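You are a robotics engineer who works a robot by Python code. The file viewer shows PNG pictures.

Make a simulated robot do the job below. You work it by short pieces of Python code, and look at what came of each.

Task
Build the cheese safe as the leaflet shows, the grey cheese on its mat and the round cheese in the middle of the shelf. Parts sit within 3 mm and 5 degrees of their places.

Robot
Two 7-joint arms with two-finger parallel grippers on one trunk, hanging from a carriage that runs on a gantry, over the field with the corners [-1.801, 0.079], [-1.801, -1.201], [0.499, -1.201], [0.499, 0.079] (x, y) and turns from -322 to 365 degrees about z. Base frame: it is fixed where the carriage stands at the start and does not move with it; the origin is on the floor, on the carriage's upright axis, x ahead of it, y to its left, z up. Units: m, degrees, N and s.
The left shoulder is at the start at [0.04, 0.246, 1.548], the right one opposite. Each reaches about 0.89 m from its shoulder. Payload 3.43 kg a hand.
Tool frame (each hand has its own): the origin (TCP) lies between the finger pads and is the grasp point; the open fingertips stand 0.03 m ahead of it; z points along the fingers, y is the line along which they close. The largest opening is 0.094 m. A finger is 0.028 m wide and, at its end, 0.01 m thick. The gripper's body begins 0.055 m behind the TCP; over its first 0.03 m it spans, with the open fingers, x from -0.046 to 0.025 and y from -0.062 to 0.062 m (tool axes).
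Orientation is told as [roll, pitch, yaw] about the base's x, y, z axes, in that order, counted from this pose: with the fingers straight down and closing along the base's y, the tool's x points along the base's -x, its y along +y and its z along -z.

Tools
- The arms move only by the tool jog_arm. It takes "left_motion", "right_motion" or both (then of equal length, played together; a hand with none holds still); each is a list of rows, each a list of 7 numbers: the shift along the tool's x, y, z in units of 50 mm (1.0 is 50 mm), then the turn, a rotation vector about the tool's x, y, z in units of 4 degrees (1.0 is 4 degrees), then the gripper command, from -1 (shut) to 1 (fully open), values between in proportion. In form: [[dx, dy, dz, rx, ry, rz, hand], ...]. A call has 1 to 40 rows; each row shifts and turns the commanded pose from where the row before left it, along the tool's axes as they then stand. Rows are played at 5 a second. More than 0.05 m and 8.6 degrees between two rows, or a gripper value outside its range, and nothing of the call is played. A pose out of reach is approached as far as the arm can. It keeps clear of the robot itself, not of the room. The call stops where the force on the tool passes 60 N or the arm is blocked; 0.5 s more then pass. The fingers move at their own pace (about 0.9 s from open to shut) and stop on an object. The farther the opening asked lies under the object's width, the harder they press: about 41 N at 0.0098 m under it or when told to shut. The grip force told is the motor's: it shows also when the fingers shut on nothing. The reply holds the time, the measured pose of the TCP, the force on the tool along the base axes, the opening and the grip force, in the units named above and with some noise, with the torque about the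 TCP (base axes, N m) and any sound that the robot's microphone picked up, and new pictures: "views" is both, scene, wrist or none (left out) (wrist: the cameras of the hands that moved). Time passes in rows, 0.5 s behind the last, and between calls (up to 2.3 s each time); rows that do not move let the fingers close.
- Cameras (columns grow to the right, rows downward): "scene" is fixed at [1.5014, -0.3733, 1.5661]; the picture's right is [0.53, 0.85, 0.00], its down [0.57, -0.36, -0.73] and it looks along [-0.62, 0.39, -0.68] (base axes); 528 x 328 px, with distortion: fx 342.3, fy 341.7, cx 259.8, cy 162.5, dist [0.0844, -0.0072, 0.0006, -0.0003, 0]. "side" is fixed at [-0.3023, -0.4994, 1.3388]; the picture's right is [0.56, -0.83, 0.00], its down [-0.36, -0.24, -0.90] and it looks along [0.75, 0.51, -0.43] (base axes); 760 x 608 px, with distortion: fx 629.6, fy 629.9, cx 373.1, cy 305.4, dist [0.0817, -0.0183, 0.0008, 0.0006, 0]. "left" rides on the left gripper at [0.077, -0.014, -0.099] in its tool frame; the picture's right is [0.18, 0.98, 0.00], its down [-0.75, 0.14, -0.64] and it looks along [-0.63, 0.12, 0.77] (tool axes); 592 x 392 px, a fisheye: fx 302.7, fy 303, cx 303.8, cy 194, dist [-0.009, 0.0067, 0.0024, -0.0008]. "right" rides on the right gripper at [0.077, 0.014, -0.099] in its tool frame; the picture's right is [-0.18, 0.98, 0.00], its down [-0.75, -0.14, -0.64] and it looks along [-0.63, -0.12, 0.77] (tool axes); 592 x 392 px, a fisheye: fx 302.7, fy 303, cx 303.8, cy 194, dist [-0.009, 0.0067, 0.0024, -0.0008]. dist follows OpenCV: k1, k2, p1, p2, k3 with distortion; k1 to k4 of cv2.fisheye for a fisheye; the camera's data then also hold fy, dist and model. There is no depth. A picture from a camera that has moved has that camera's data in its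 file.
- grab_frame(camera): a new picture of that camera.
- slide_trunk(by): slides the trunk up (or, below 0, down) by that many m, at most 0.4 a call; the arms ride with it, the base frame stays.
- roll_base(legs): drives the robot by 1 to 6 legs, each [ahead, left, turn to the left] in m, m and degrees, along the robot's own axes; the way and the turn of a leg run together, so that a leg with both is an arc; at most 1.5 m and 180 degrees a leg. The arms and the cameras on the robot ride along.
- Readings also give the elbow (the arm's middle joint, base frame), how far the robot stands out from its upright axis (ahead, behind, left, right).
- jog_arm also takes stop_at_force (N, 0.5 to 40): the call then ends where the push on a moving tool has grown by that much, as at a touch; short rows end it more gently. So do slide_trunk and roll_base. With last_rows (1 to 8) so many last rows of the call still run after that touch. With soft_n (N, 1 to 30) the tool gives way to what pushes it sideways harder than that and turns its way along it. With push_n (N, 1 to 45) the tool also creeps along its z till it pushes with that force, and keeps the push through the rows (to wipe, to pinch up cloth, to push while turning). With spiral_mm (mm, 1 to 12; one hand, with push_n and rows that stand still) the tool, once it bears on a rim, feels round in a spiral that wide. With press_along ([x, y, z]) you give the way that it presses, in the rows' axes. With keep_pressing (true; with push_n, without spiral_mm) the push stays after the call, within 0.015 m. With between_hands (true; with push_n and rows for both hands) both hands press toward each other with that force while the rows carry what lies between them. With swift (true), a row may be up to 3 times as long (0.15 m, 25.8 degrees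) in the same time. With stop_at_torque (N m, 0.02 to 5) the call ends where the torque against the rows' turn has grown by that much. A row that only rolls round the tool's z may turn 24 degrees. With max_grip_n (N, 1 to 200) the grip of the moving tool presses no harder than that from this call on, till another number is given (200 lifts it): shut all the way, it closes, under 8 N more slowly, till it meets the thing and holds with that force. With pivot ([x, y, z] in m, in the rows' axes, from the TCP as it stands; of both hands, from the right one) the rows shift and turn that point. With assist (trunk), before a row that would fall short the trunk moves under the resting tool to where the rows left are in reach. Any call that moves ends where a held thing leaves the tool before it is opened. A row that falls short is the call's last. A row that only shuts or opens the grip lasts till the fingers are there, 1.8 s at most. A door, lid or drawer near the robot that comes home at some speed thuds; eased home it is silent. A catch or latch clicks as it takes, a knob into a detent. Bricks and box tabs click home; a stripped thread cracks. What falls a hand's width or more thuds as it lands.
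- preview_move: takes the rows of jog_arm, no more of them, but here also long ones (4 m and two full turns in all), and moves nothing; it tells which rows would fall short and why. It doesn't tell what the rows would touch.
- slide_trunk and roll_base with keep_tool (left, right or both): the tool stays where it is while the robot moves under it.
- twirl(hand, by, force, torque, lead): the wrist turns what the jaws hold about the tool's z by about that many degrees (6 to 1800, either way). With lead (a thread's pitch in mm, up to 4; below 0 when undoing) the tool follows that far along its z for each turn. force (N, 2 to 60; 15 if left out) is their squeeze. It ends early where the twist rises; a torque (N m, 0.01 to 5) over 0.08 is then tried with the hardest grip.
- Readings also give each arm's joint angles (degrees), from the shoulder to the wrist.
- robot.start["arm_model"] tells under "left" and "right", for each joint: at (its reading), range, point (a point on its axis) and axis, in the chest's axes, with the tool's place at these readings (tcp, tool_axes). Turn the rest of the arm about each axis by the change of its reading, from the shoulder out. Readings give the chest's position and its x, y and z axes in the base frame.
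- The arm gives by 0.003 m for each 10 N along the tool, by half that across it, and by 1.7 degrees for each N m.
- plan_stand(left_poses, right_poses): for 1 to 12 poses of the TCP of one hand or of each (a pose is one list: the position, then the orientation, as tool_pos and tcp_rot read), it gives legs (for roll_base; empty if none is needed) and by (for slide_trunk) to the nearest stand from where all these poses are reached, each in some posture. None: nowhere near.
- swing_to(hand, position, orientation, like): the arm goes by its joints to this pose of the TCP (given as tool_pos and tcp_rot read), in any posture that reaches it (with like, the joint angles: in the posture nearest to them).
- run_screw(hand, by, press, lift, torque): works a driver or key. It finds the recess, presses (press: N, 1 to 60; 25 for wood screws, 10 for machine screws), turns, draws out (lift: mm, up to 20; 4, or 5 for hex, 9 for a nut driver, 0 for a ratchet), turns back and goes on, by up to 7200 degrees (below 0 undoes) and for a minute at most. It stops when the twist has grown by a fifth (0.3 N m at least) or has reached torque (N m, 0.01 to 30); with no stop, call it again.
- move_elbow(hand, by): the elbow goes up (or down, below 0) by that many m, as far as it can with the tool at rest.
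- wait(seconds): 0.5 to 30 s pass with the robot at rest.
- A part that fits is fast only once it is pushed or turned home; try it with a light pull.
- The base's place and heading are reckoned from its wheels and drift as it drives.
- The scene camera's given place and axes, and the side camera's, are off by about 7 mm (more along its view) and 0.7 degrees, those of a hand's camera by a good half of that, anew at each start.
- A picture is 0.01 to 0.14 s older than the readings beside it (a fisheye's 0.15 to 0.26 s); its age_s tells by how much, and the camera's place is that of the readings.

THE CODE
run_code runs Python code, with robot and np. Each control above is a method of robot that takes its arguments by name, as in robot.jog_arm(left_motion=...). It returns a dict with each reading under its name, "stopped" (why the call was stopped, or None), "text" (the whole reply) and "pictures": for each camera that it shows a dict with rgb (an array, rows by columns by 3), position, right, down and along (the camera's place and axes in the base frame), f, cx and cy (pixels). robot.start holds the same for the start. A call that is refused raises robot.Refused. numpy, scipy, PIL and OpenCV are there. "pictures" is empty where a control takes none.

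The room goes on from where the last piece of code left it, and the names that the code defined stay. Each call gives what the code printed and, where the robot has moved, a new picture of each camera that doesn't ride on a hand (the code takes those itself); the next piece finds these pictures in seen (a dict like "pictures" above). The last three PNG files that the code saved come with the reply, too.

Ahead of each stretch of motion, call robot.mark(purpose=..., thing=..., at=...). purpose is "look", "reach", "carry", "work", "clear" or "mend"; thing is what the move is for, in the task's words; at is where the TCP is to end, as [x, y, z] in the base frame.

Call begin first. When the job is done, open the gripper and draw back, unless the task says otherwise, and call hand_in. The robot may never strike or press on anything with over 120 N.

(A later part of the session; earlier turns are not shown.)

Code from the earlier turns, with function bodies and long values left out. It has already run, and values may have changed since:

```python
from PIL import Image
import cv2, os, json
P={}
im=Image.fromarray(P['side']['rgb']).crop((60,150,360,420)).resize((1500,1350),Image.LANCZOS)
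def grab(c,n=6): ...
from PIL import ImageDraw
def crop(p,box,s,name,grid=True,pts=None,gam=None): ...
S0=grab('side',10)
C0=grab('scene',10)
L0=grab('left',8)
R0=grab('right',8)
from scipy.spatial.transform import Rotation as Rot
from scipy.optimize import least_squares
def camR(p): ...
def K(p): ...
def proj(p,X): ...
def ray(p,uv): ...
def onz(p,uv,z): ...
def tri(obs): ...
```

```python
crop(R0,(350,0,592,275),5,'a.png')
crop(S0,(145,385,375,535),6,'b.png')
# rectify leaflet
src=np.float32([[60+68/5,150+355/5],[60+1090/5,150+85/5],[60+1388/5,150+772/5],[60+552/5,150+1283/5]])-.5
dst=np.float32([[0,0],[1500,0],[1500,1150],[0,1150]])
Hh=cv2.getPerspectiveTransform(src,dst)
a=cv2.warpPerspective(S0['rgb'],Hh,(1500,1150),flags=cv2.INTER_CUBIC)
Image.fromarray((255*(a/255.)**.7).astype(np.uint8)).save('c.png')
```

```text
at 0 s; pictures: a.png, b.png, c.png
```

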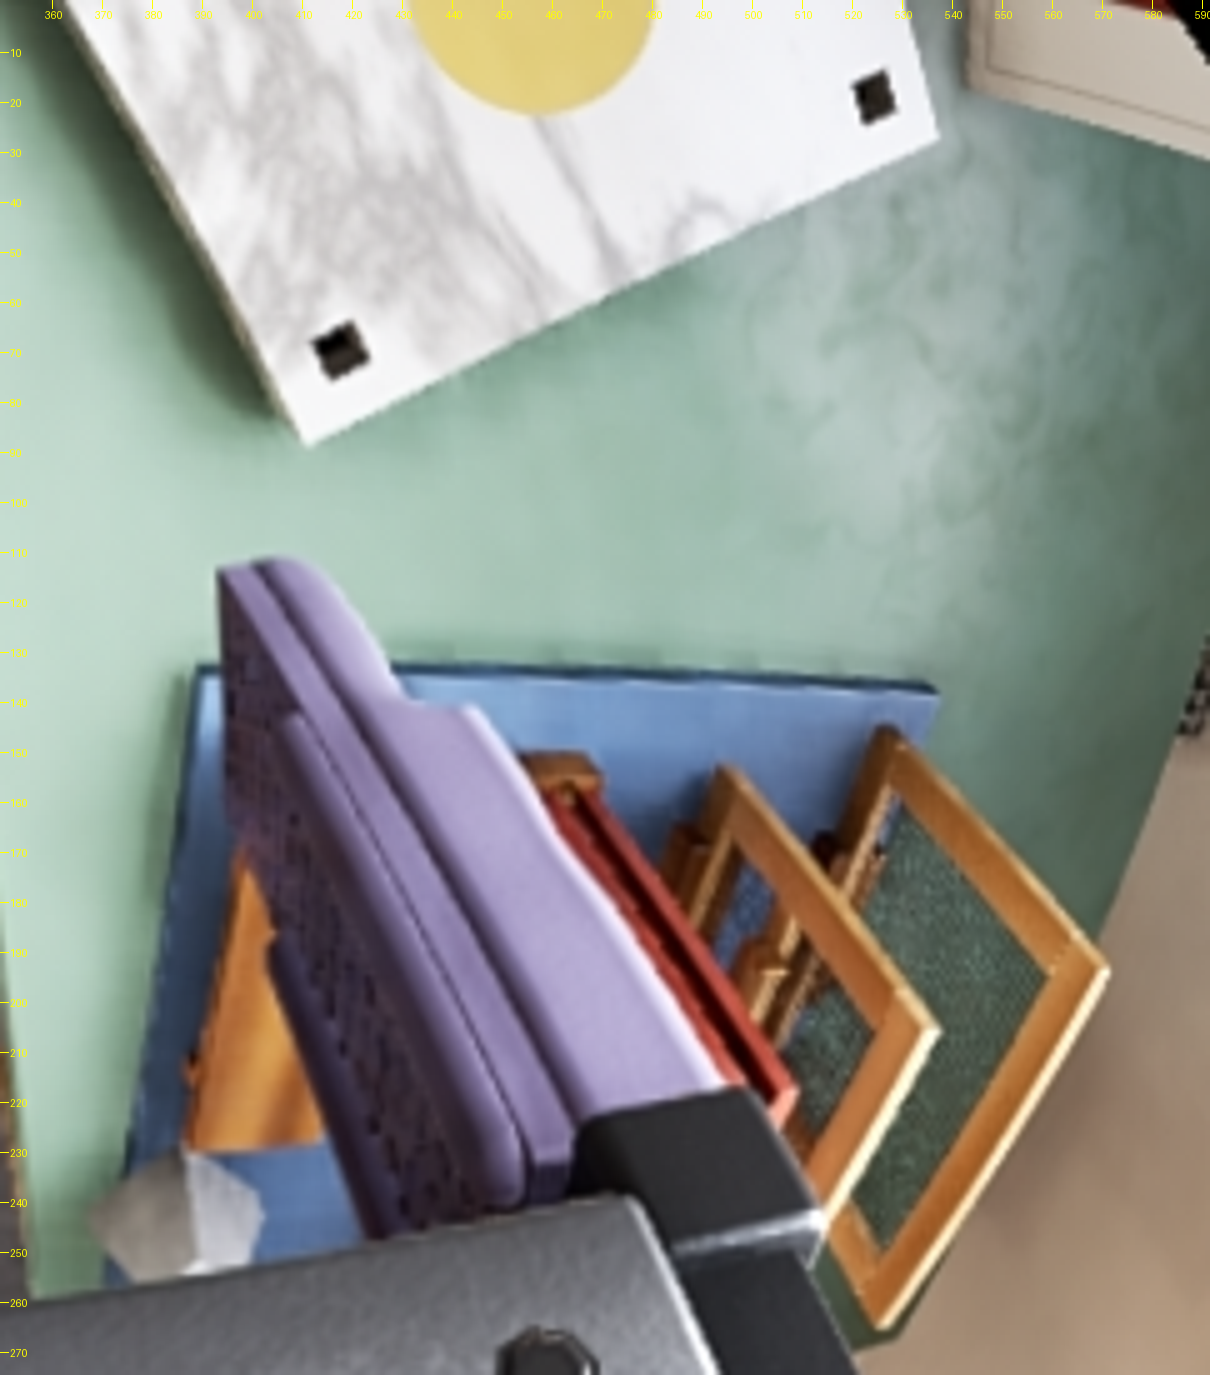

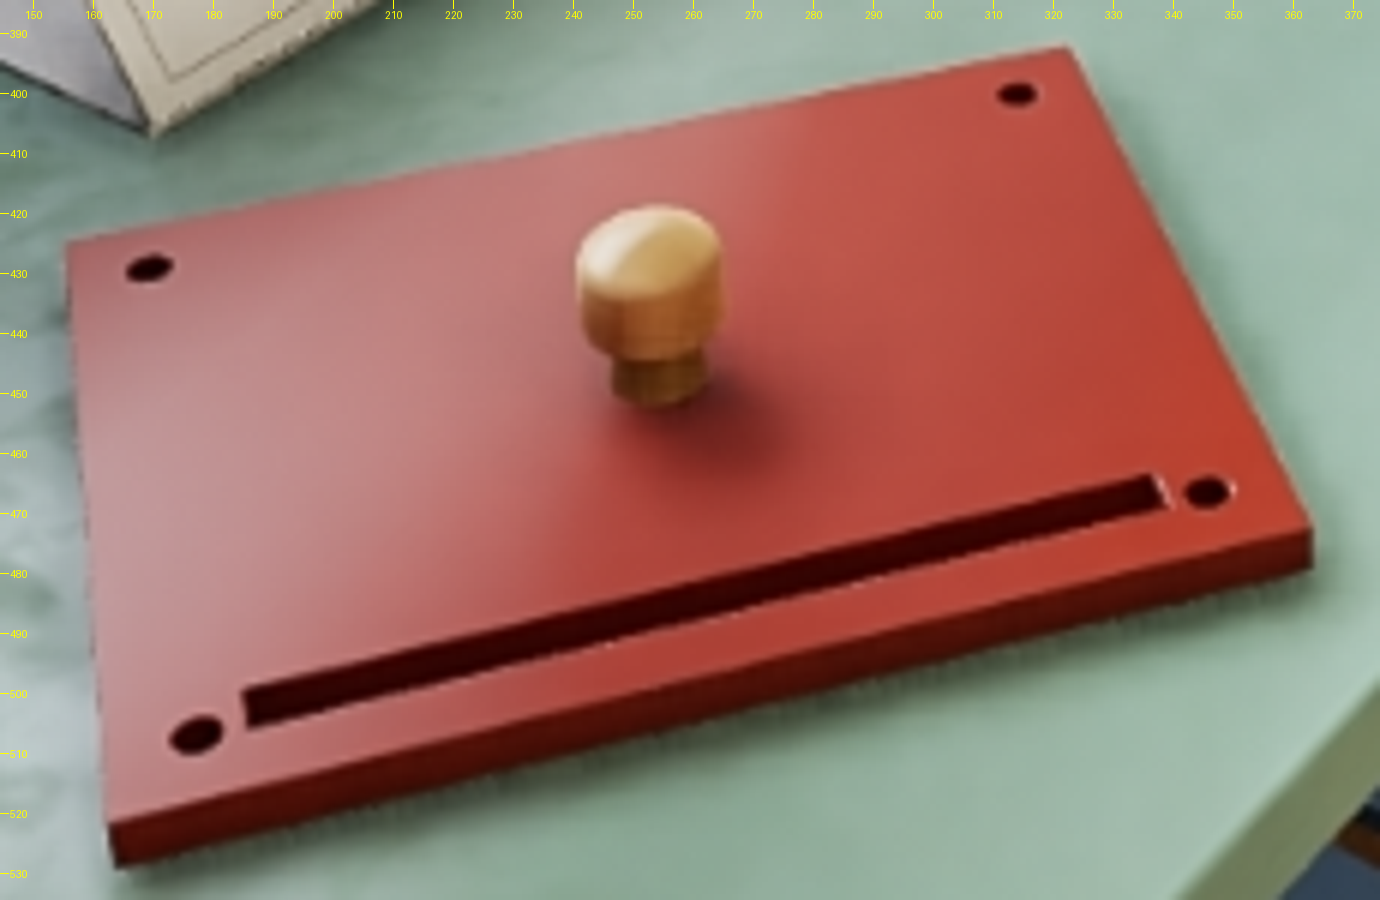

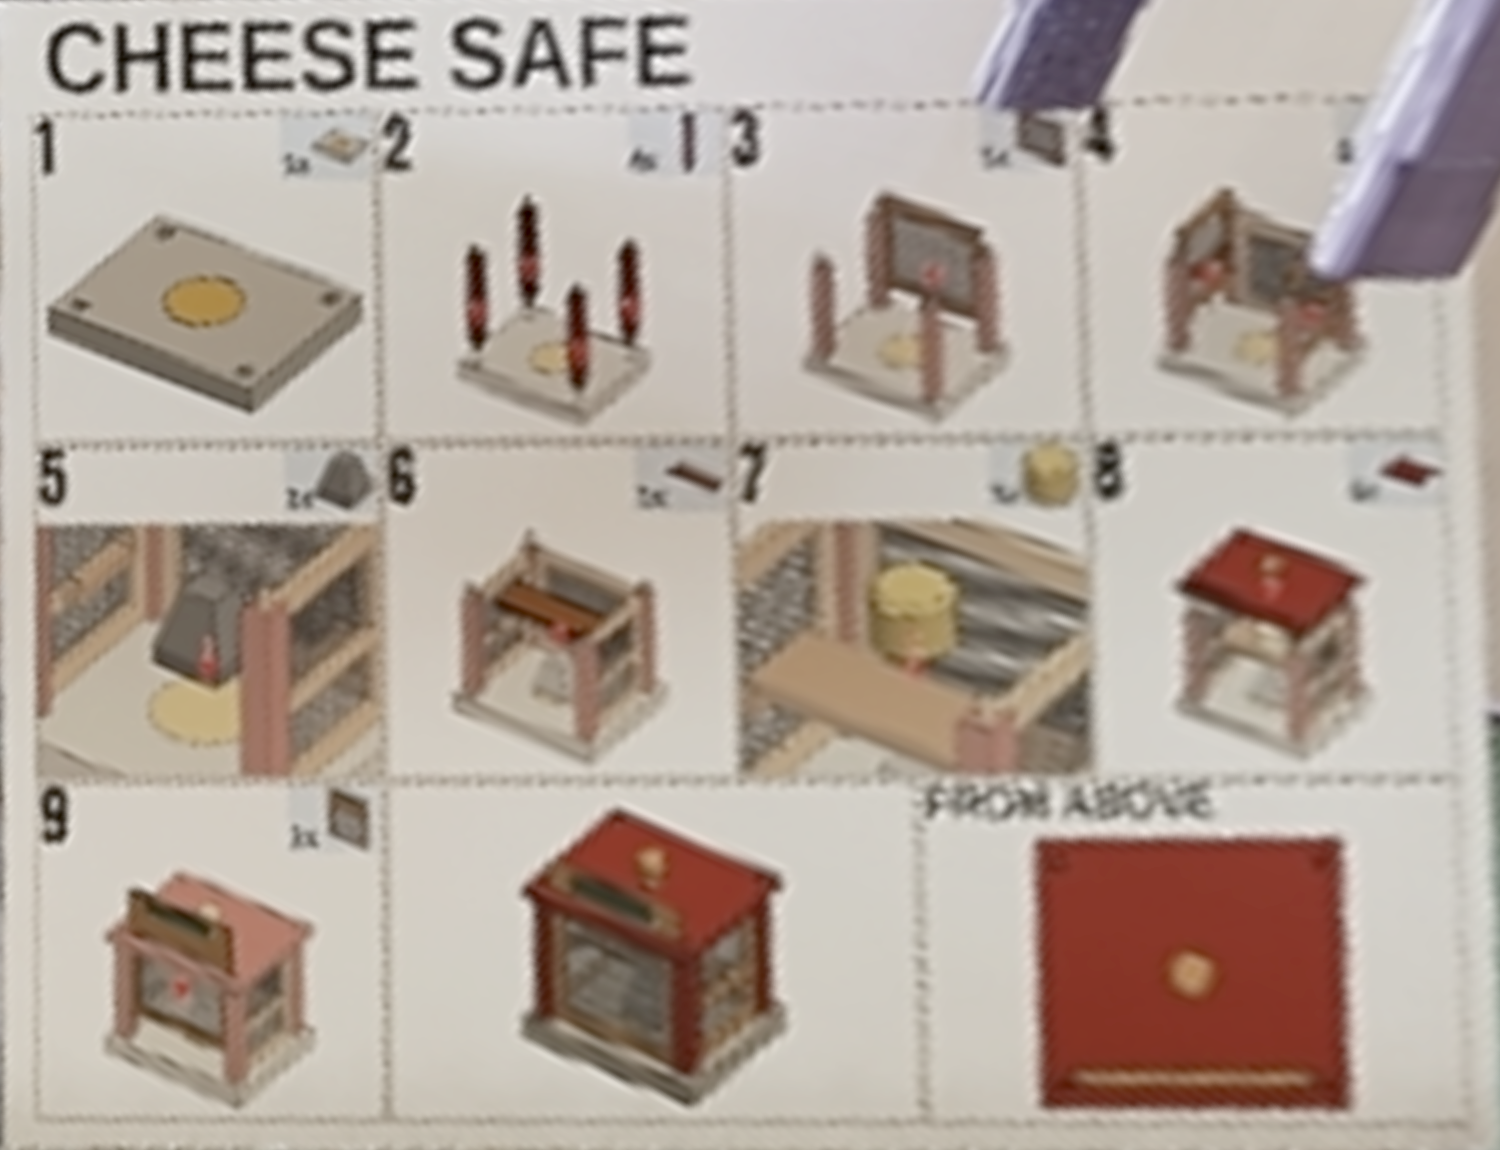

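```python
for i in range(4):
    r=robot.grab_frame(camera='right'); p=r['pictures']['right']
    print(r.keys() if i==0 else '', r['text'], p['position'],p['right'],p['down'],p['along'])
def blob(p,uv,rad=8,dark=True):
    g=p['rgb'].astype(float).mean(2); u,v=int(round(uv[0])),int(round(uv[1]))
    v0=max(v-rad,0);u0=max(u-rad,0)
    w=g[v0:v+rad+1,u0:u+rad+1]
    from scipy import ndimage as ni
    bg=np.percentile(w,70); lo=g[v-1:v+2,u-1:u+2].mean()
    m=w<(bg+lo)/2; lab,n=ni.label(m); m=lab==lab[v-v0,u-u0]
    m2=ni.binary_dilation(m,iterations=1)
    wt=np.clip((bg-w)/(bg-lo),0,1)*m2
    wt[ni.binary_erosion(m)]=1
    yy,xx=np.mgrid[:w.shape[0],:w.shape[1]]
    return np.array([u0+(wt*xx).sum()/wt.sum(),v0+(wt*yy).sum()/wt.sum()])
obs={'A':[(S0,(343.5,337.7)),(C0,(209.9,114.9)),(L0,(181.6,56.8))],
'B':[(S0,(361.6,301.5)),(C0,(240.8,128.3)),(L0,(220.8,155.1)),(R0,(524.3,18.8))],
'C':[(S0,(464.6,310.6)),(C0,(205.6,157.6)),(L0,(118.8,179.7)),(R0,(417.6,69.5))],
'D':[(S0,(458.9,349.3)),(C0,(172.8,141.5)),(L0,(75.6,104))]}
Hs={}
for k,o in obs.items():
    o2=[(p,blob(p,uv)) for p,uv in o]; print([np.round(b[1]-a[1],1) for a,b in zip(o,o2)])
    obs[k]=o2; Hs[k],e=tri(o2); print(k,Hs[k],e)
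for a,b in ['AB','BC','CD','DA']: print(a,b,np.linalg.norm(Hs[a]-Hs[b]),np.degrees(np.arctan2(*(Hs[b]-Hs[a])[1::-1])))
```

```text
dict_keys(['stopped', 'text', 'taken', 'pictures']) taken [ 0.5448 -0.1894  1.211 ] [0.1827 0.9832 0.0003] [ 0.7541 -0.1402  0.6416] [ 0.6308 -0.1169 -0.767 ]
 taken [ 0.5448 -0.1894  1.211 ] [0.1827 0.9832 0.0003] [ 0.7541 -0.1402  0.6416] [ 0.6308 -0.1169 -0.767 ]
 taken [ 0.5448 -0.1894  1.211 ] [0.1827 0.9832 0.0003] [ 0.7541 -0.1402  0.6416] [ 0.6308 -0.1169 -0.767 ]
 taken [ 0.5448 -0.1894  1.211 ] [0.1827 0.9832 0.0003] [ 0.7541 -0.1402  0.6416] [ 0.6308 -0.1169 -0.767 ]
[array([0.4, 0.1]), array([0.1, 0.3]), array([0. , 0.3])]
A [0.4659 0.0713 0.8037] [array([5.6, 6. ]), array([ 5.3, -2.7]), array([-8.7, -4. ])]
[array([0.1, 0.1]), array([0.1, 0.2]), array([0.1, 0. ]), array([0.1, 0.2])]
B [0.6037 0.1312 0.8058] [array([4.5, 4. ]), array([ 5.6, -3.3]), array([-7.9, -4.5]), array([-0.8, -0.9])]
[array([-0. ,  0.2]), array([0.1, 0.2]), array([0.1, 0.3]), array([0. , 0.2])]
C [ 0.6838 -0.0523  0.8044] [array([5.5, 3.9]), array([ 5.8, -2.8]), array([-4.8, -2.7]), array([-0.9,  0.5])]
[array([0.1, 0.2]), array([0.1, 0.2]), array([0.1, 0.1])]
D [ 0.5466 -0.1133  0.8032] [array([7.5, 5.3]), array([ 5.6, -2.2]), array([-5. , -1.8])]
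A B 0.15024842940600786 23.515666957439223
B C 0.20022472740428826 -66.4173004014906
C D 0.15010022975758783 -156.01551293746985
D A 0.2014482681715165 113.62263324970962
at 0 s; pictures: none, as the robot has not moved
```

```python
S0['name']='side';C0['name']='scene';L0['name']='left';R0['name']='right'
obs.update({
'T0':[(S0,(508.7,303.7)),(C0,(209.8,186.2)),(R0,(388.9,134.5))],
'T1':[(S0,(387.5,262.5)),(R0,(537.5,138.1))],
'T2':[(S0,(599.8,247.5)),(C0,(269.5,306.5))],
'bk0':[(S0,(402.5,199.8)),(C0,(295.7,126.5)),(R0,(570.7,193.5))],
'bk1':[(S0,(452,183.7)),(C0,(329,163.7)),(R0,(525.9,264.7))],
's10':[(S0,(435.5,204.5)),(C0,(277,136.7)),(R0,(536.5,205.5))],
's11':[(S0,(471.2,191.8)),(C0,(299.8,164.5))],
's20':[(S0,(491.2,184.2)),(C0,(316.2,185))],
'f0':[(S0,(460.8,162.8)),(C0,(335.5,157.5))],
'f1':[(S0,(503.2,150.3)),(C0,(384.2,207.8))],
'pin1':[(S0,(470.3,192.8)),(C0,(256.5,136.5))],
'pin2':[(S0,(497.3,182)),(C0,(272.8,158.2))],
'pin4':[(S0,(550.7,164.5)),(C0,(315,220.7))],
'l0':[(S0,(169.3,429.2)),(C0,(188.5,78.1))],
'l1':[(S0,(313.8,400.2)),(C0,(178.3,103.1))],
'l2':[(S0,(345.7,466.5)),(C0,(139.6,101.7))],
})
CAL={n:np.zeros(6) for n in ['side','scene','left','right']}
def cor(p,c=None):
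    c=CAL[p['name']] if c is None else c
    R=camR(p); q=dict(p); q['position']=p['position']+c[:3]@R
    R2=Rot.from_rotvec(c[3:]).as_matrix()@R
    q['right'],q['down'],q['along']=R2; return q
def BA(obs,sig=.5):
    names=list(CAL); keys=list(obs)
    X0=np.array([tri([(cor(p),uv) for p,uv in obs[k]])[0] for k in keys])
    def f(x):
        c={n:x[6*i:6*i+6] for i,n in enumerate(names)}; X=x[24:].reshape(-1,3); r=[]
        cache={}
        for k,Xk in zip(keys,X):
            for p,uv in obs[k]:
                if id(p) not in cache: cache[id(p)]=cor(p,c[p['name']])
                r+=list((proj(cache[id(p)],Xk)[0]-uv)/(sig if len(k)>1 else .25))
        for n in names:
            s=1 if n in('side','scene') else .55
            r+=list(c[n][:3]/(np.array([.005,.005,.008])*s))+list(c[n][3:]/(np.radians(.5)*s))
        return np.array(r)
    s=least_squares(f,np.r_[np.concatenate([CAL[n] for n in names]),X0.ravel()],x_scale=.01)
    for i,n in enumerate(names): CAL[n]=s.x[6*i:6*i+6]; print(n,CAL[n][:3]*1000,np.degrees(CAL[n][3:]))
    print('cost',2*s.cost,len(s.fun))
    return dict(zip(keys,s.x[24:].reshape(-1,3)))
PT=BA(obs)
for k in PT: print(k,PT[k],tri([(cor(p),uv) for p,uv in obs[k]])[1])
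for a,b in ['AB','BC','CD','DA',('l0','l1'),('l1','l2'),('bk0','bk1'),('s10','s11'),('f0','f1'),('T0','T2'),('T0','T1')]: print(a,b,np.linalg.norm(PT[a]-PT[b]),np.degrees(np.arctan2(*(PT[b]-PT[a])[1::-1])))
```

```text
side [ 1.1327 -0.6407 -3.9118] [ 0.3028 -0.144  -0.0093]
scene [ 4.3167 -4.5642 -8.3876] [-0.3204 -1.074  -0.246 ]
left [-3.1605 -1.8641  0.6976] [-0.2605  0.1527  0.0413]
right [ 2.5854 -0.6233  0.8514] [-0.0067 -0.2299 -0.2463]
cost 22.971570691470834 124
A [0.4677 0.0802 0.8056] [array([-0.1,  0.1]), array([-0., -0.]), array([-0. ,  0.2])]
B [0.6064 0.1388 0.8052] [array([ 0. , -0.1]), array([ 0.1, -0. ]), array([-0. , -0.1]), array([-0.1, -0.1])]
C [ 0.684  -0.0461  0.8046] [array([ 0., -0.]), array([-0.,  0.]), array([ 0.1, -0. ]), array([ 0.1, -0. ])]
D [ 0.5455 -0.1048  0.8051] [array([ 0., -0.]), array([0.1, 0. ]), array([-0.1, -0.1])]
T0 [ 0.7955 -0.0898  0.7871] [array([ 0. , -0.3]), array([-0.3,  0.3]), array([ 0.6, -0.3])]
T1 [0.8381 0.2275 0.7888] [array([0.1, 0.1]), array([0.2, 0. ])]
T2 [ 1.2131 -0.1454  0.7867] [array([-0.2, -0.1]), array([-0.2,  0.2])]
bk0 [0.8472 0.1969 0.941 ] [array([-0.1, -0. ]), array([-0.1,  0.1]), array([0.1, 0.2])]
bk1 [1.0308 0.1715 0.939 ] [array([-0.1,  0.1]), array([-0.1,  0. ]), array([-0. ,  0.2])]
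s10 [0.8568 0.1201 0.941 ] [array([-0.1,  0.1]), array([ 0.1, -0.2]), array([-0.4,  0.1])]
s11 [0.9912 0.1014 0.9399] [array([-0., -0.]), array([-0.,  0.])]
s20 [1.0748 0.0899 0.9398] [array([0.2, 0.2]), array([ 0.1, -0.2])]
f0 [1.0556 0.1636 0.9847] [array([0.1, 0.1]), array([ 0.1, -0.1])]
f1 [1.2402 0.1378 0.9841] [array([-0.2, -0.2]), array([-0.2,  0.3])]
pin1 [0.8626 0.0431 0.9772] [array([0.1, 0.1]), array([ 0.1, -0.1])]
pin2 [0.9646 0.029  0.9786] [array([0.2, 0.2]), array([ 0.2, -0.2])]
pin4 [ 1.1823 -0.0099  0.9774] [array([0.2, 0.1]), array([ 0.1, -0.2])]
l0 [0.1367 0.139  0.7941] [array([-0.1, -0.1]), array([-0.,  0.])]
l1 [0.3046 0.0164 0.7929] [array([-0.2, -0.2]), array([-0.1,  0.1])]
l2 [ 0.2116 -0.1118  0.7927] [array([0.2, 0.2]), array([ 0.1, -0.1])]
A B 0.1505533123412712 22.912477586497783
B C 0.20051369637579344 -67.23617863649496
C D 0.15039362383893964 -157.04479880866177
D A 0.20062523800415738 112.80960181192948
l0 l1 0.20789404674135273 -36.11728022243138
l1 l2 0.15845170636166298 -125.96215883242873
bk0 bk1 0.18536830520435815 -7.885423550080357
s10 s11 0.1357070012888652 -7.918156860614569
f0 f1 0.1864378816011622 -7.949667658075319
T0 T2 0.4212964143387597 -7.585410219934533
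T0 T1 0.32009348621315525 82.34517455138678
at 0 s; pictures: none, as the robot has not moved
```

```python
crop(C0,(195,10,310,135),9,'a.png')
crop(C0,(240,130,345,280),9,'b.png',gam=.7)
crop(S0,(450,158,590,300),9,'c.png',gam=.7)
```

```text
at 0 s; pictures: a.png, b.png, c.png
```

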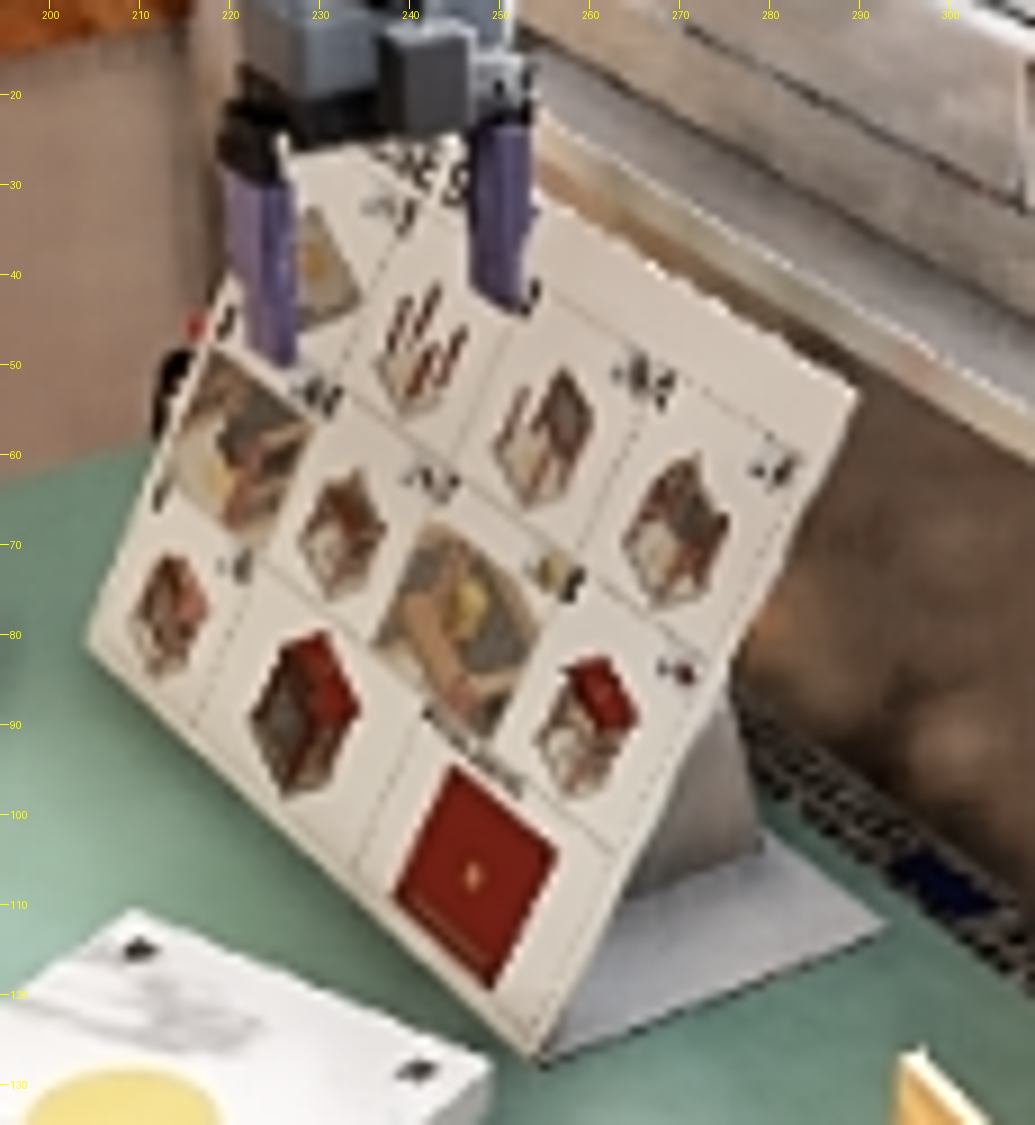

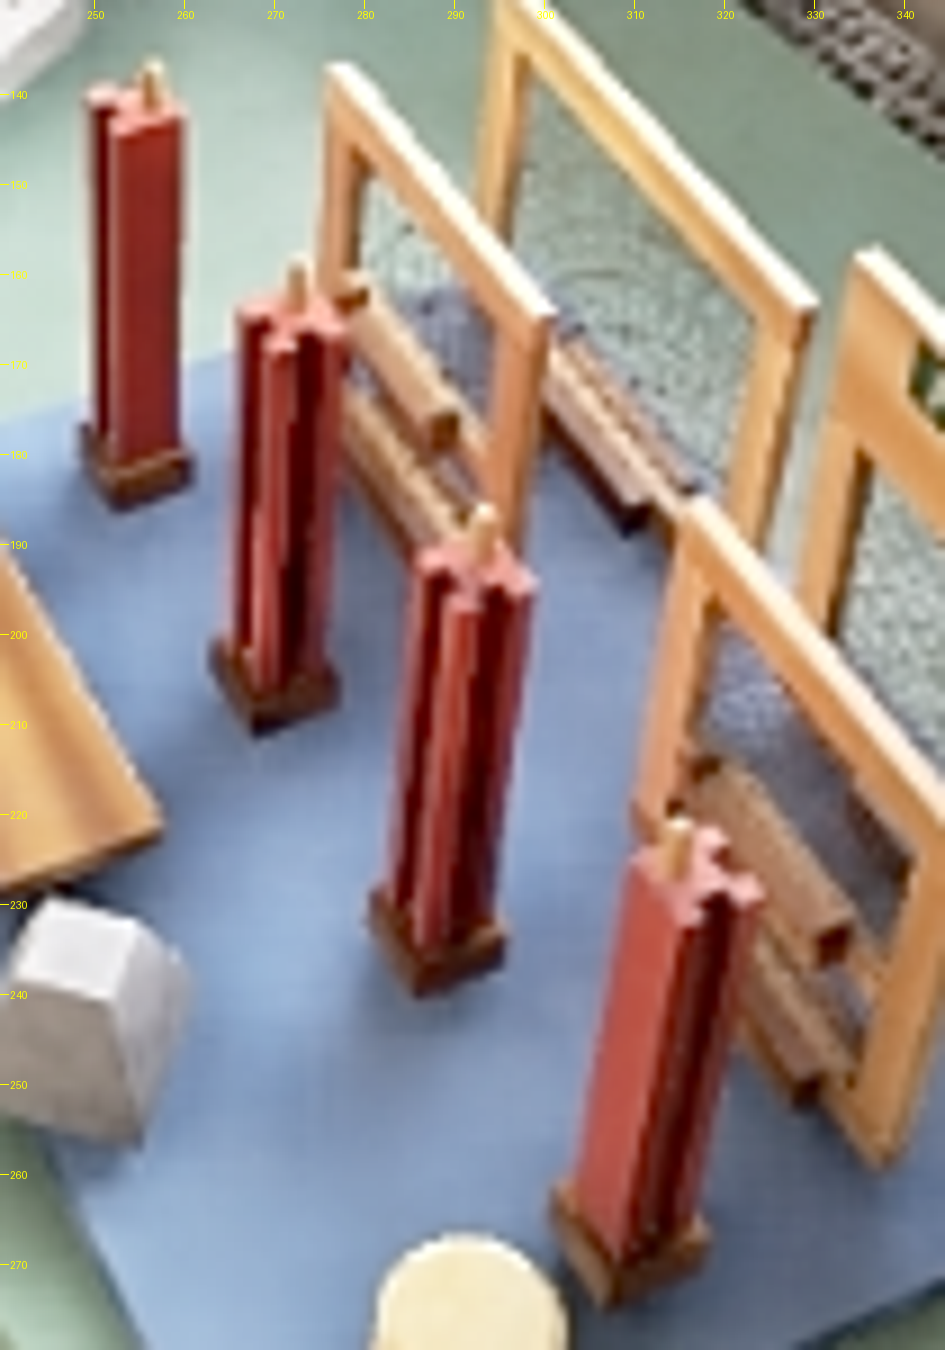

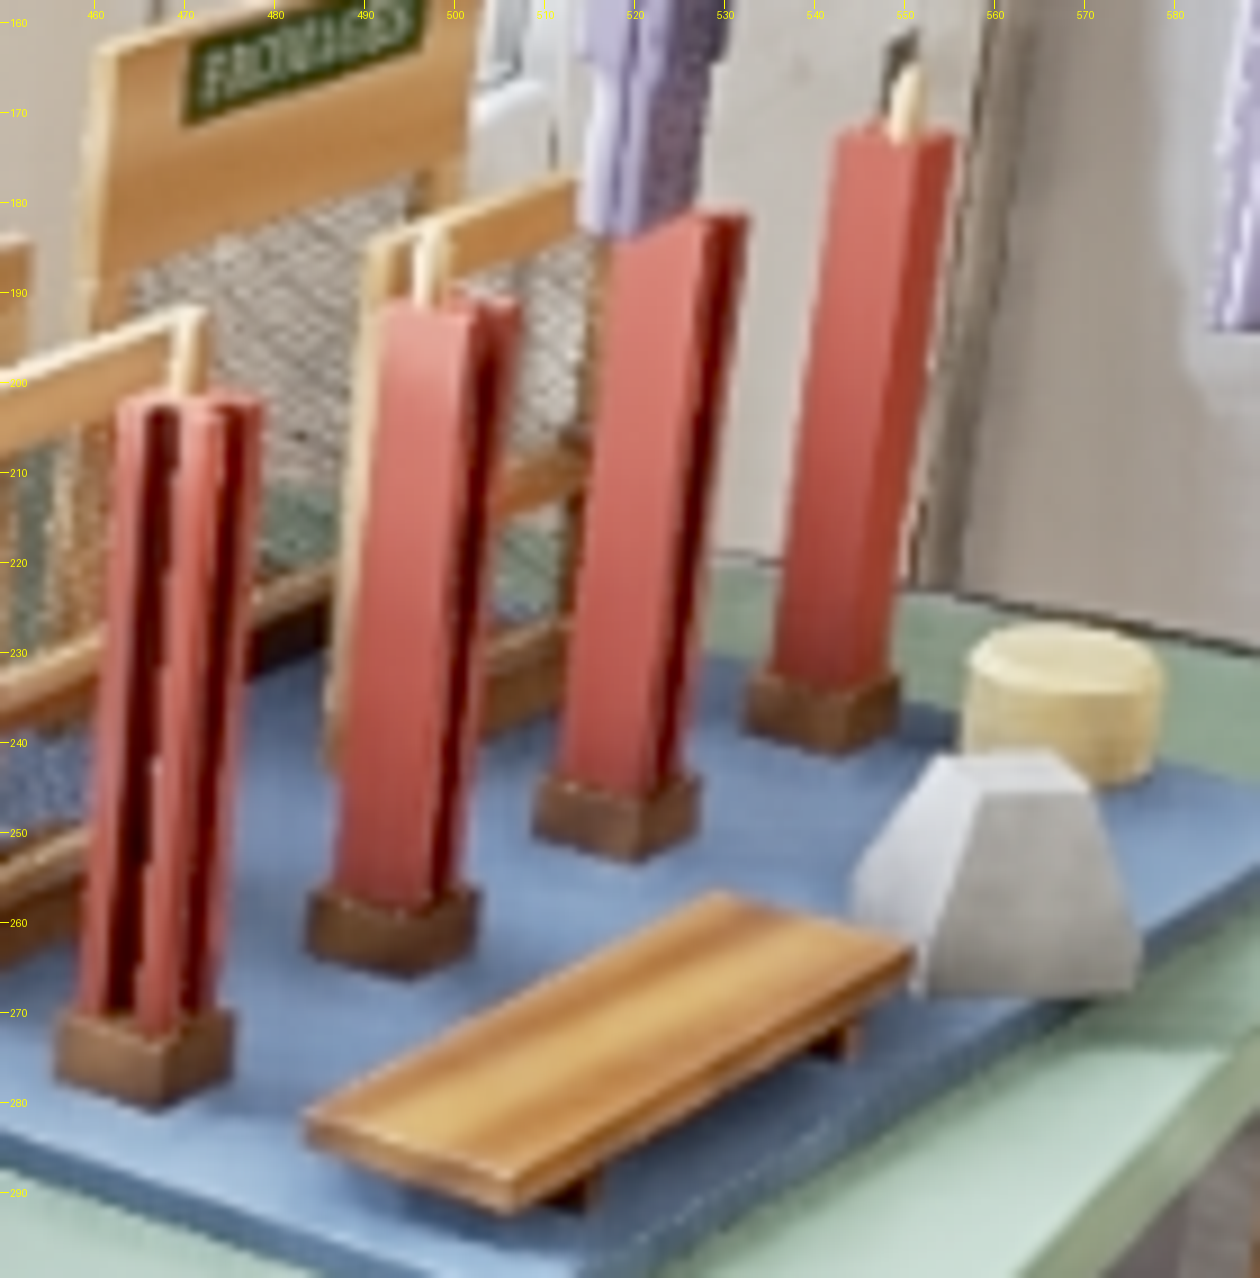

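```python
def px(X,Y,box,s): return (X/s+box[0]-.5,Y/s+box[1]-.5)
Sc,Cc=cor(S0),cor(C0)
sb=lambda X,Y:(Sc,px(X,Y,(450,158),9)); cb=lambda X,Y:(Cc,px(X,Y,(195,115),6)); cb2=lambda X,Y:(Cc,px(X,Y,(240,130),9))
for n,o in {'sh0':[sb(303,1112),cb(226,383)],'sh1':[sb(510,1185),cb(130,413)],'sh2':[sb(915,945),cb(270,680)],'sh3':[sb(718,890),cb(380,638)],
 'gc_t':[sb(980,792),cb(303,688)],'gc_t2':[sb(1090,790),cb(284,740)],'rc':[sb(1066,655),cb(584,968)],
 'p4top':[sb(915,143),cb2(630,848)],'p2top':[sb(470,315),cb2(238,315)],'p1top':[sb(205,412),cb2(85,97)],'p1b':[sb(160,1042),cb2(78,428)],
 'leafTR':[(Sc,(276,166)),(Cc,px(860,392,(195,10),9))],'leafBR':[(Sc,(337,304)),(Cc,px(538,1062,(195,10),9))],'leafBL':[(Sc,(170,406.5)),(Cc,px(85,640,(195,10),9))]}.items():
    print(n,*tri(o))
AM=robot.start['arm_model']
def fk(h,q):
    m=AM[h];R=np.eye(3);t=np.zeros(3);pts=[]
    for i in range(7):
        p=np.array(m['point'][i]);a=np.array(m['axis'][i]);a=a/np.linalg.norm(a)
        pts.append(R@p+t)
        Ri=Rot.from_rotvec(a*np.radians(q[i]-m['at'][i])).as_matrix()
        t=t+R@(p-Ri@p);R=R@Ri
    return R@np.array(m['tcp'])+t,R@np.array(m['tool_axes']).T,np.array(pts)
R0d=np.diag([-1.,1,-1])
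def Rrpy(r): return Rot.from_euler('xyz',r,degrees=True).as_matrix()@R0d
def Rz(a): return Rot.from_euler('z',a,degrees=True).as_matrix()
poses=[[.858,.04,.95,0,0,82],[1.186,-.006,.95,0,0,82],[1.148,.151,.98,0,0,-8],[1.175,-.08,.825,0,0,82],[.507,-.012,1.2,0,0,-67],[.468,.08,.95,0,0,113],[.546,-.105,.95,0,0,113],[.576,.017,.838,0,0,23]]
print(robot.plan_stand(right_poses=poses,left_poses=[[.175,.015,.83,0,0,54],[.576,.017,1.02,0,0,23]])['text'])
```

```text
sh0 [ 0.8211 -0.0205  0.8092] [array([0.3, 0.3]), array([ 0.2, -0.2])]
sh1 [ 0.8132 -0.0739  0.8081] [array([-0.1, -0.1]), array([-0.1,  0.1])]
sh2 [ 0.9992 -0.0994  0.8092] [array([-0.1, -0.1]), array([-0.1,  0.1])]
sh3 [ 1.0068 -0.0453  0.8098] [array([-0.4, -0.3]), array([-0.3,  0.3])]
gc_t [ 1.0308 -0.1003  0.8396] [array([-0.2, -0.1]), array([-0.1,  0.1])]
gc_t2 [ 1.0492 -0.1212  0.8389] [array([-0.3, -0.2]), array([-0.2,  0.2])]
rc [ 1.1945 -0.0692  0.8214] [array([-0.1, -0. ]), array([-0. ,  0.1])]
p4top [ 1.173  -0.0161  0.9597] [array([-0.2, -0.1]), array([-0.1,  0.2])]
p2top [0.9575 0.0129 0.9591] [array([0.5, 0.4]), array([ 0.3, -0.4])]
p1top [0.8468 0.0284 0.9604] [array([0.6, 0.6]), array([ 0.3, -0.5])]
p1b [0.8421 0.026  0.808 ] [array([0.4, 0.3]), array([ 0.2, -0.3])]
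leafTR [0.6076 0.3433 1.0459] [array([-0.9, -1.6]), array([-0.3,  1. ])]
leafBR [0.6042 0.1986 0.7846] [array([-0.1, -0.1]), array([-0. ,  0.1])]
leafBL [0.1809 0.1935 0.786 ] [array([-0.5, -0.6]), array([-0.1,  0.2])]
legs: [[0.4992, -0.225, 0.0], [0.0, 0.0, 90.0]]
by: -0.2
at 0 s; pictures: scene, side
```

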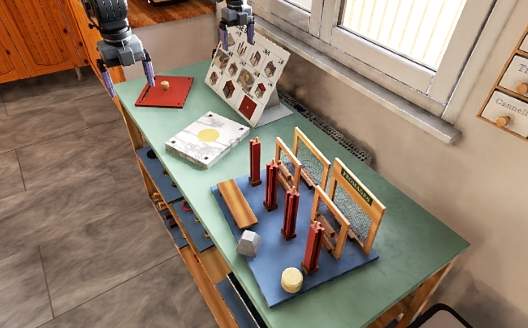

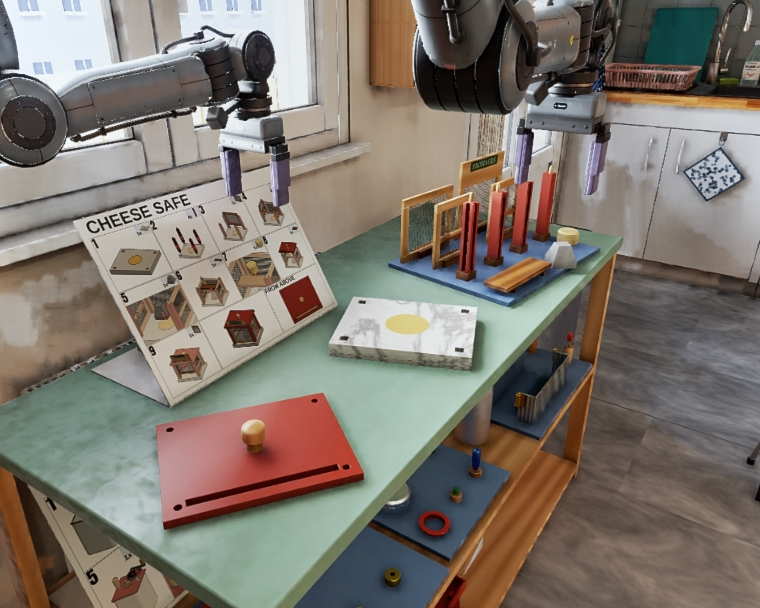

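```python
def ik(h,p,R,q0,w=1e-3):
    rg=np.array(AM[h]['range']);mid=rg.mean(1);hw=(rg[:,1]-rg[:,0])/2
    def f(q):
        t,Rq,_=fk(h,q)
        return np.r_[(t-p)*10,Rot.from_matrix(Rq@R.T).as_rotvec(),w*((q-mid)/hw)**5,w*.002*(q-q0)]
    s=least_squares(f,np.clip(q0,rg[:,0]+.1,rg[:,1]-.1),bounds=(rg[:,0],rg[:,1]),max_nfev=60)
    return s.x,np.linalg.norm(s.fun[:3])/10,fk(h,s.x)[2][3]
KP={'post1':[.858,.04,.95,82],'post4':[1.186,-.006,.95,82],'front':[1.148,.151,.985,-8],'round':[1.195,-.07,.825,82],'grey':[1.05,-.1,.82,41],'frontin':[.507,-.012,1.19,113],'A':[.468,.08,.95,113],'D':[.546,-.105,.95,113],'C':[.684,-.046,.95,23],'sideCD':[.615,-.075,1.13,23],'mat':[.576,.017,.838,23]}
for (bx,by,hd,dz) in [(.495,-.27,82,.1),(.495,-.32,82,.13)]:
    print(bx,by,hd,dz)
    for k,v in KP.items():
        c=np.array([bx,by,1.548-dz]);p=Rz(-hd)@(np.array(v[:3])-c);R=Rz(v[3]-hd)@R0d
        q0=np.array(AM['right']['at']);q0[6]=-(v[3]-hd)
        q,e,el=ik('right',p,R,q0); print(' ',k,np.round(q),round(e,4),Rz(hd)@el+c)
    for k,v in {'lid':[.175,.015,.83,54],'lidon':[.576,.017,1.03,23]}.items():
        p=Rz(-hd)@(np.array(v[:3])-c);R=Rz(v[3]-hd)@R0d
        q,e,el=ik('left',p,R,np.array(AM['left']['at'])); print(' ',k,np.round(q),round(e,4),Rz(hd)@el+c)
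```

```text
0.495 -0.27 82 0.1
  post1 [ -11.    5.    2.  110.   29. -101.  -30.] 0.0 [ 0.7695 -0.3023  1.1108]
  post4 [ 14.  17.  43.  72.  30. -94. -76.] 0.0 [ 0.8781 -0.1815  1.1464]
  front [ 30.  19.  27.  57.  22. -93.  35.] 0.0 [ 0.8927 -0.0998  1.19  ]
  round [ 13.  17.  58.  53.   9. -74. -68.] 0.0 [ 0.8805 -0.194   1.1443]
  grey [  7.  -7.  57.  81.  42. -75. -57.] 0.0 [ 0.7361 -0.2062  1.1129]
  frontin [  -3.    3.  -51.  142.    0. -115.   20.] 0.0116 [ 0.7395 -0.2593  1.1079]
  A [  5.  -7. -43.  90. -10. -99.  23.] 0.0 [ 0.6901 -0.2045  1.1176]
  D [-21.  11. -40. 120. -39. -99.  49.] 0.0 [ 0.7736 -0.3684  1.1253]
  C [-16.  23. -41. 123.  47. -98.  58.] 0.0 [ 0.8483 -0.3467  1.1346]
  sideCD [ -16.   15.  -40.  144.    0. -115.  101.] 0.0366 [ 0.8005 -0.3447  1.1221]
  mat [ -5.   8. -37.  91. -24. -81. 120.] 0.0 [ 0.7713 -0.2712  1.1089]
  lid [-25.  -3.  26. 102. -33. -76. -21.] 0.0 [ 0.2471 -0.3125  1.1284]
  lidon [  -0.   -2.  -47.  111.   -3. -113.   -9.] 0.0 [ 0.2922 -0.1798  1.11  ]
0.495 -0.32 82 0.13
  post1 [  -3.    3.    5.  107.   12. -105.  -17.] 0.0 [ 0.7656 -0.3038  1.0786]
  post4 [ 19.  20.  39.  70.  23. -97. -65.] 0.0 [ 0.8922 -0.2101  1.13  ]
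  front [ 39.  21.  23.  48.  14. -92.  45.] 0.0 [ 0.9068 -0.1166  1.1941]
  round [ 17.  18.  52.  53.  13. -77. -66.] 0.0 [ 0.8859 -0.2227  1.1226]
  grey [  3.  -3.  45.  84.  36. -83. -39.] 0.0 [ 0.7542 -0.2756  1.0802]
  frontin [   3.   -3.  -46.  138.    0. -115.   15.] 0.0136 [ 0.7117 -0.2729  1.0819]
  A [  13.  -10.  -47.   85.   16. -101.    1.] 0.0 [ 0.6798 -0.2089  1.1011]
  D [ -16.    7.  -41.  120.  -21. -104.   30.] 0.0 [ 0.758  -0.3891  1.0863]
  C [ -11.   18.  -35.  122.   33. -104.   65.] 0.0 [ 0.8252 -0.3655  1.0914]
  sideCD [ -12.    9.  -36.  144.    0. -115.   95.] 0.0328 [ 0.7717 -0.364   1.0825]
  mat [ -2.   2. -32.  90. -16. -87. 108.] 0.0 [ 0.7426 -0.2983  1.0782]
  lid [-17.  -6.  29. 102. -32. -84. -26.] 0.0 [ 0.265  -0.3202  1.086 ]
  lidon [   5.   -5.  -42.  110.   -0. -115.  -17.] 0.0009 [ 0.312  -0.2006  1.0854]
at 0 s; pictures: none, as the robot has not moved
```

```python
KP2={k:KP[k] for k in ['post4','front','round','frontin','sideCD']}
KP2['backin']=[.645,.046,1.125,113];KP2['side2']=[1.142,.08,.945,172]
for by in [-.24,-.28,-.32]:
  for dz in [0,.04,.08]:
    c=np.array([.495,by,1.548-dz]);hd=82;o=[]
    for k,v in KP2.items():
        p=Rz(-hd)@(np.array(v[:3])-c);R=Rz(v[3]-hd)@R0d
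        q0=np.array(AM['right']['at']);q0[6]=-(v[3]-hd)
        q,e,el=ik('right',p,R,q0); o.append(f'{k} {e*1000:.0f} e{q[3]:.0f} w{q[5]:.0f}')
    print(by,dz,' | '.join(o))
```

```text
-0.24 0 post4 0 e57 w-78 | front 0 e44 w-77 | round 6 e10 w-42 | frontin 4 e131 w-115 | sideCD 0 e139 w-107 | backin 0 e125 w-112 | side2 0 e53 w-76
-0.24 0.04 post4 0 e62 w-83 | front 0 e54 w-85 | round 0 e34 w-61 | frontin 7 e137 w-115 | sideCD 0 e144 w-115 | backin 2 e131 w-115 | side2 0 e63 w-84
-0.24 0.08 post4 0 e72 w-92 | front 0 e62 w-92 | round 0 e50 w-71 | frontin 10 e143 w-115 | sideCD 33 e144 w-115 | backin 5 e138 w-115 | side2 0 e70 w-91
-0.28 0 post4 0 e50 w-76 | front 0 e27 w-71 | round 11 e10 w-40 | frontin 4 e126 w-115 | sideCD 0 e134 w-110 | backin 0 e119 w-112 | side2 0 e43 w-73
-0.28 0.04 post4 0 e60 w-84 | front 0 e42 w-81 | round 0 e23 w-56 | frontin 7 e132 w-115 | sideCD 1 e140 w-115 | backin 2 e125 w-115 | side2 0 e54 w-81
-0.28 0.08 post4 0 e66 w-90 | front 0 e51 w-88 | round 0 e45 w-69 | frontin 10 e138 w-115 | sideCD 16 e144 w-115 | backin 5 e132 w-115 | side2 0 e63 w-89
-0.32 0 post4 0 e42 w-73 | front 5 e10 w-59 | round 17 e10 w-37 | frontin 4 e121 w-115 | sideCD 0 e130 w-112 | backin 0 e113 w-112 | side2 0 e26 w-66
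-0.32 0.04 post4 0 e53 w-81 | front 0 e20 w-71 | round 3 e10 w-48 | frontin 7 e127 w-115 | sideCD 2 e136 w-115 | backin 2 e118 w-115 | side2 0 e44 w-77
-0.32 0.08 post4 0 e61 w-88 | front 0 e38 w-83 | round 0 e36 w-66 | frontin 10 e132 w-115 | sideCD 5 e142 w-115 | backin 5 e125 w-115 | side2 0 e54 w-85
at 0 s; pictures: none, as the robot has not moved
```

```python
sill,e=tri([(Sc,(370,147)),(Cc,(453,141))]); print(sill,e)
assert sill[1]>0.36
th=np.radians(82); d=np.array([.49,-.26,0]); leg=(Rz(-41)@d)*(th/2)/np.sin(th/2)
robot.mark(purpose='reach',thing='posts of the cheese safe',at=[0.778,0.327,1.112])
r=robot.roll_base(legs=[[float(leg[0]),float(leg[1]),82]])
print(r['text']); LAST=r
def G(c,n=5):
    p=grab(c,n); p['name']=c; return p
L1=G('left');R1=G('right')
crop(L1,(0,0,592,392),2.5,'a.png');crop(R1,(0,0,592,392),2,'b.png')
for p in (L1,R1): print(p['position'],p['right'],p['down'],p['along'])
```

```text
[1.1637 0.4997 0.9648] [array([-0.3, -0.6]), array([-0.3,  0.6])]
clock: 4.1
left_tool_pos: [0.3203, 0.2054, 1.0658]
left_tcp_rot: [0.0, -0.1, 82.7]
left_ft_force: [0.7, 0.2, -0.1]
left_wrist_torque: [0.02, 0.0, 0.01]
left_opening: 0.0938
left_grip_force: 0.0
left_joint angles: [1.6, 0.6, -3.1, 100.6, 3.1, -102.2, 0.0]
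left_elbow: [0.258, -0.1515, 1.2103]
right_tool_pos: [0.7747, 0.3288, 1.1125]
right_tcp_rot: [0.0, 0.0, 82.7]
right_ft_force: [0.1, -0.3, -0.6]
right_wrist_torque: [0.01, 0.04, -0.01]
right_opening: 0.0939
right_grip_force: 0.1
right_joint angles: [35.1, -2.4, -3.9, 61.9, 1.9, -97.0, 2.7]
right_elbow: [0.7555, -0.0336, 1.2886]
trunk travel left (down, up): [-0.781, 0.0]
robot x, y, heading: [0.4937, -0.265, 82.4]
stands out: [0.667, 0.094, 0.305, 0.306]
chest position: [0.4925, -0.2623, 1.5474]
chest axes: [[0.1277, 0.9918, 0.0], [-0.9918, 0.1277, -0.0001], [-0.0001, 0.0, 1.0]]
cut short: leg 1
[0.3247 0.1253 1.1663] [-0.9984 -0.0567 -0.0006] [-0.0439  0.7652  0.6423] [-0.036   0.6413 -0.7665]
[0.7495 0.2531 1.2109] [-0.9515  0.3076 -0.0008] [0.2353 0.7295 0.6421] [ 0.1982  0.6108 -0.7666]
at 4 s; pictures: scene, side, a.png, b.png
```

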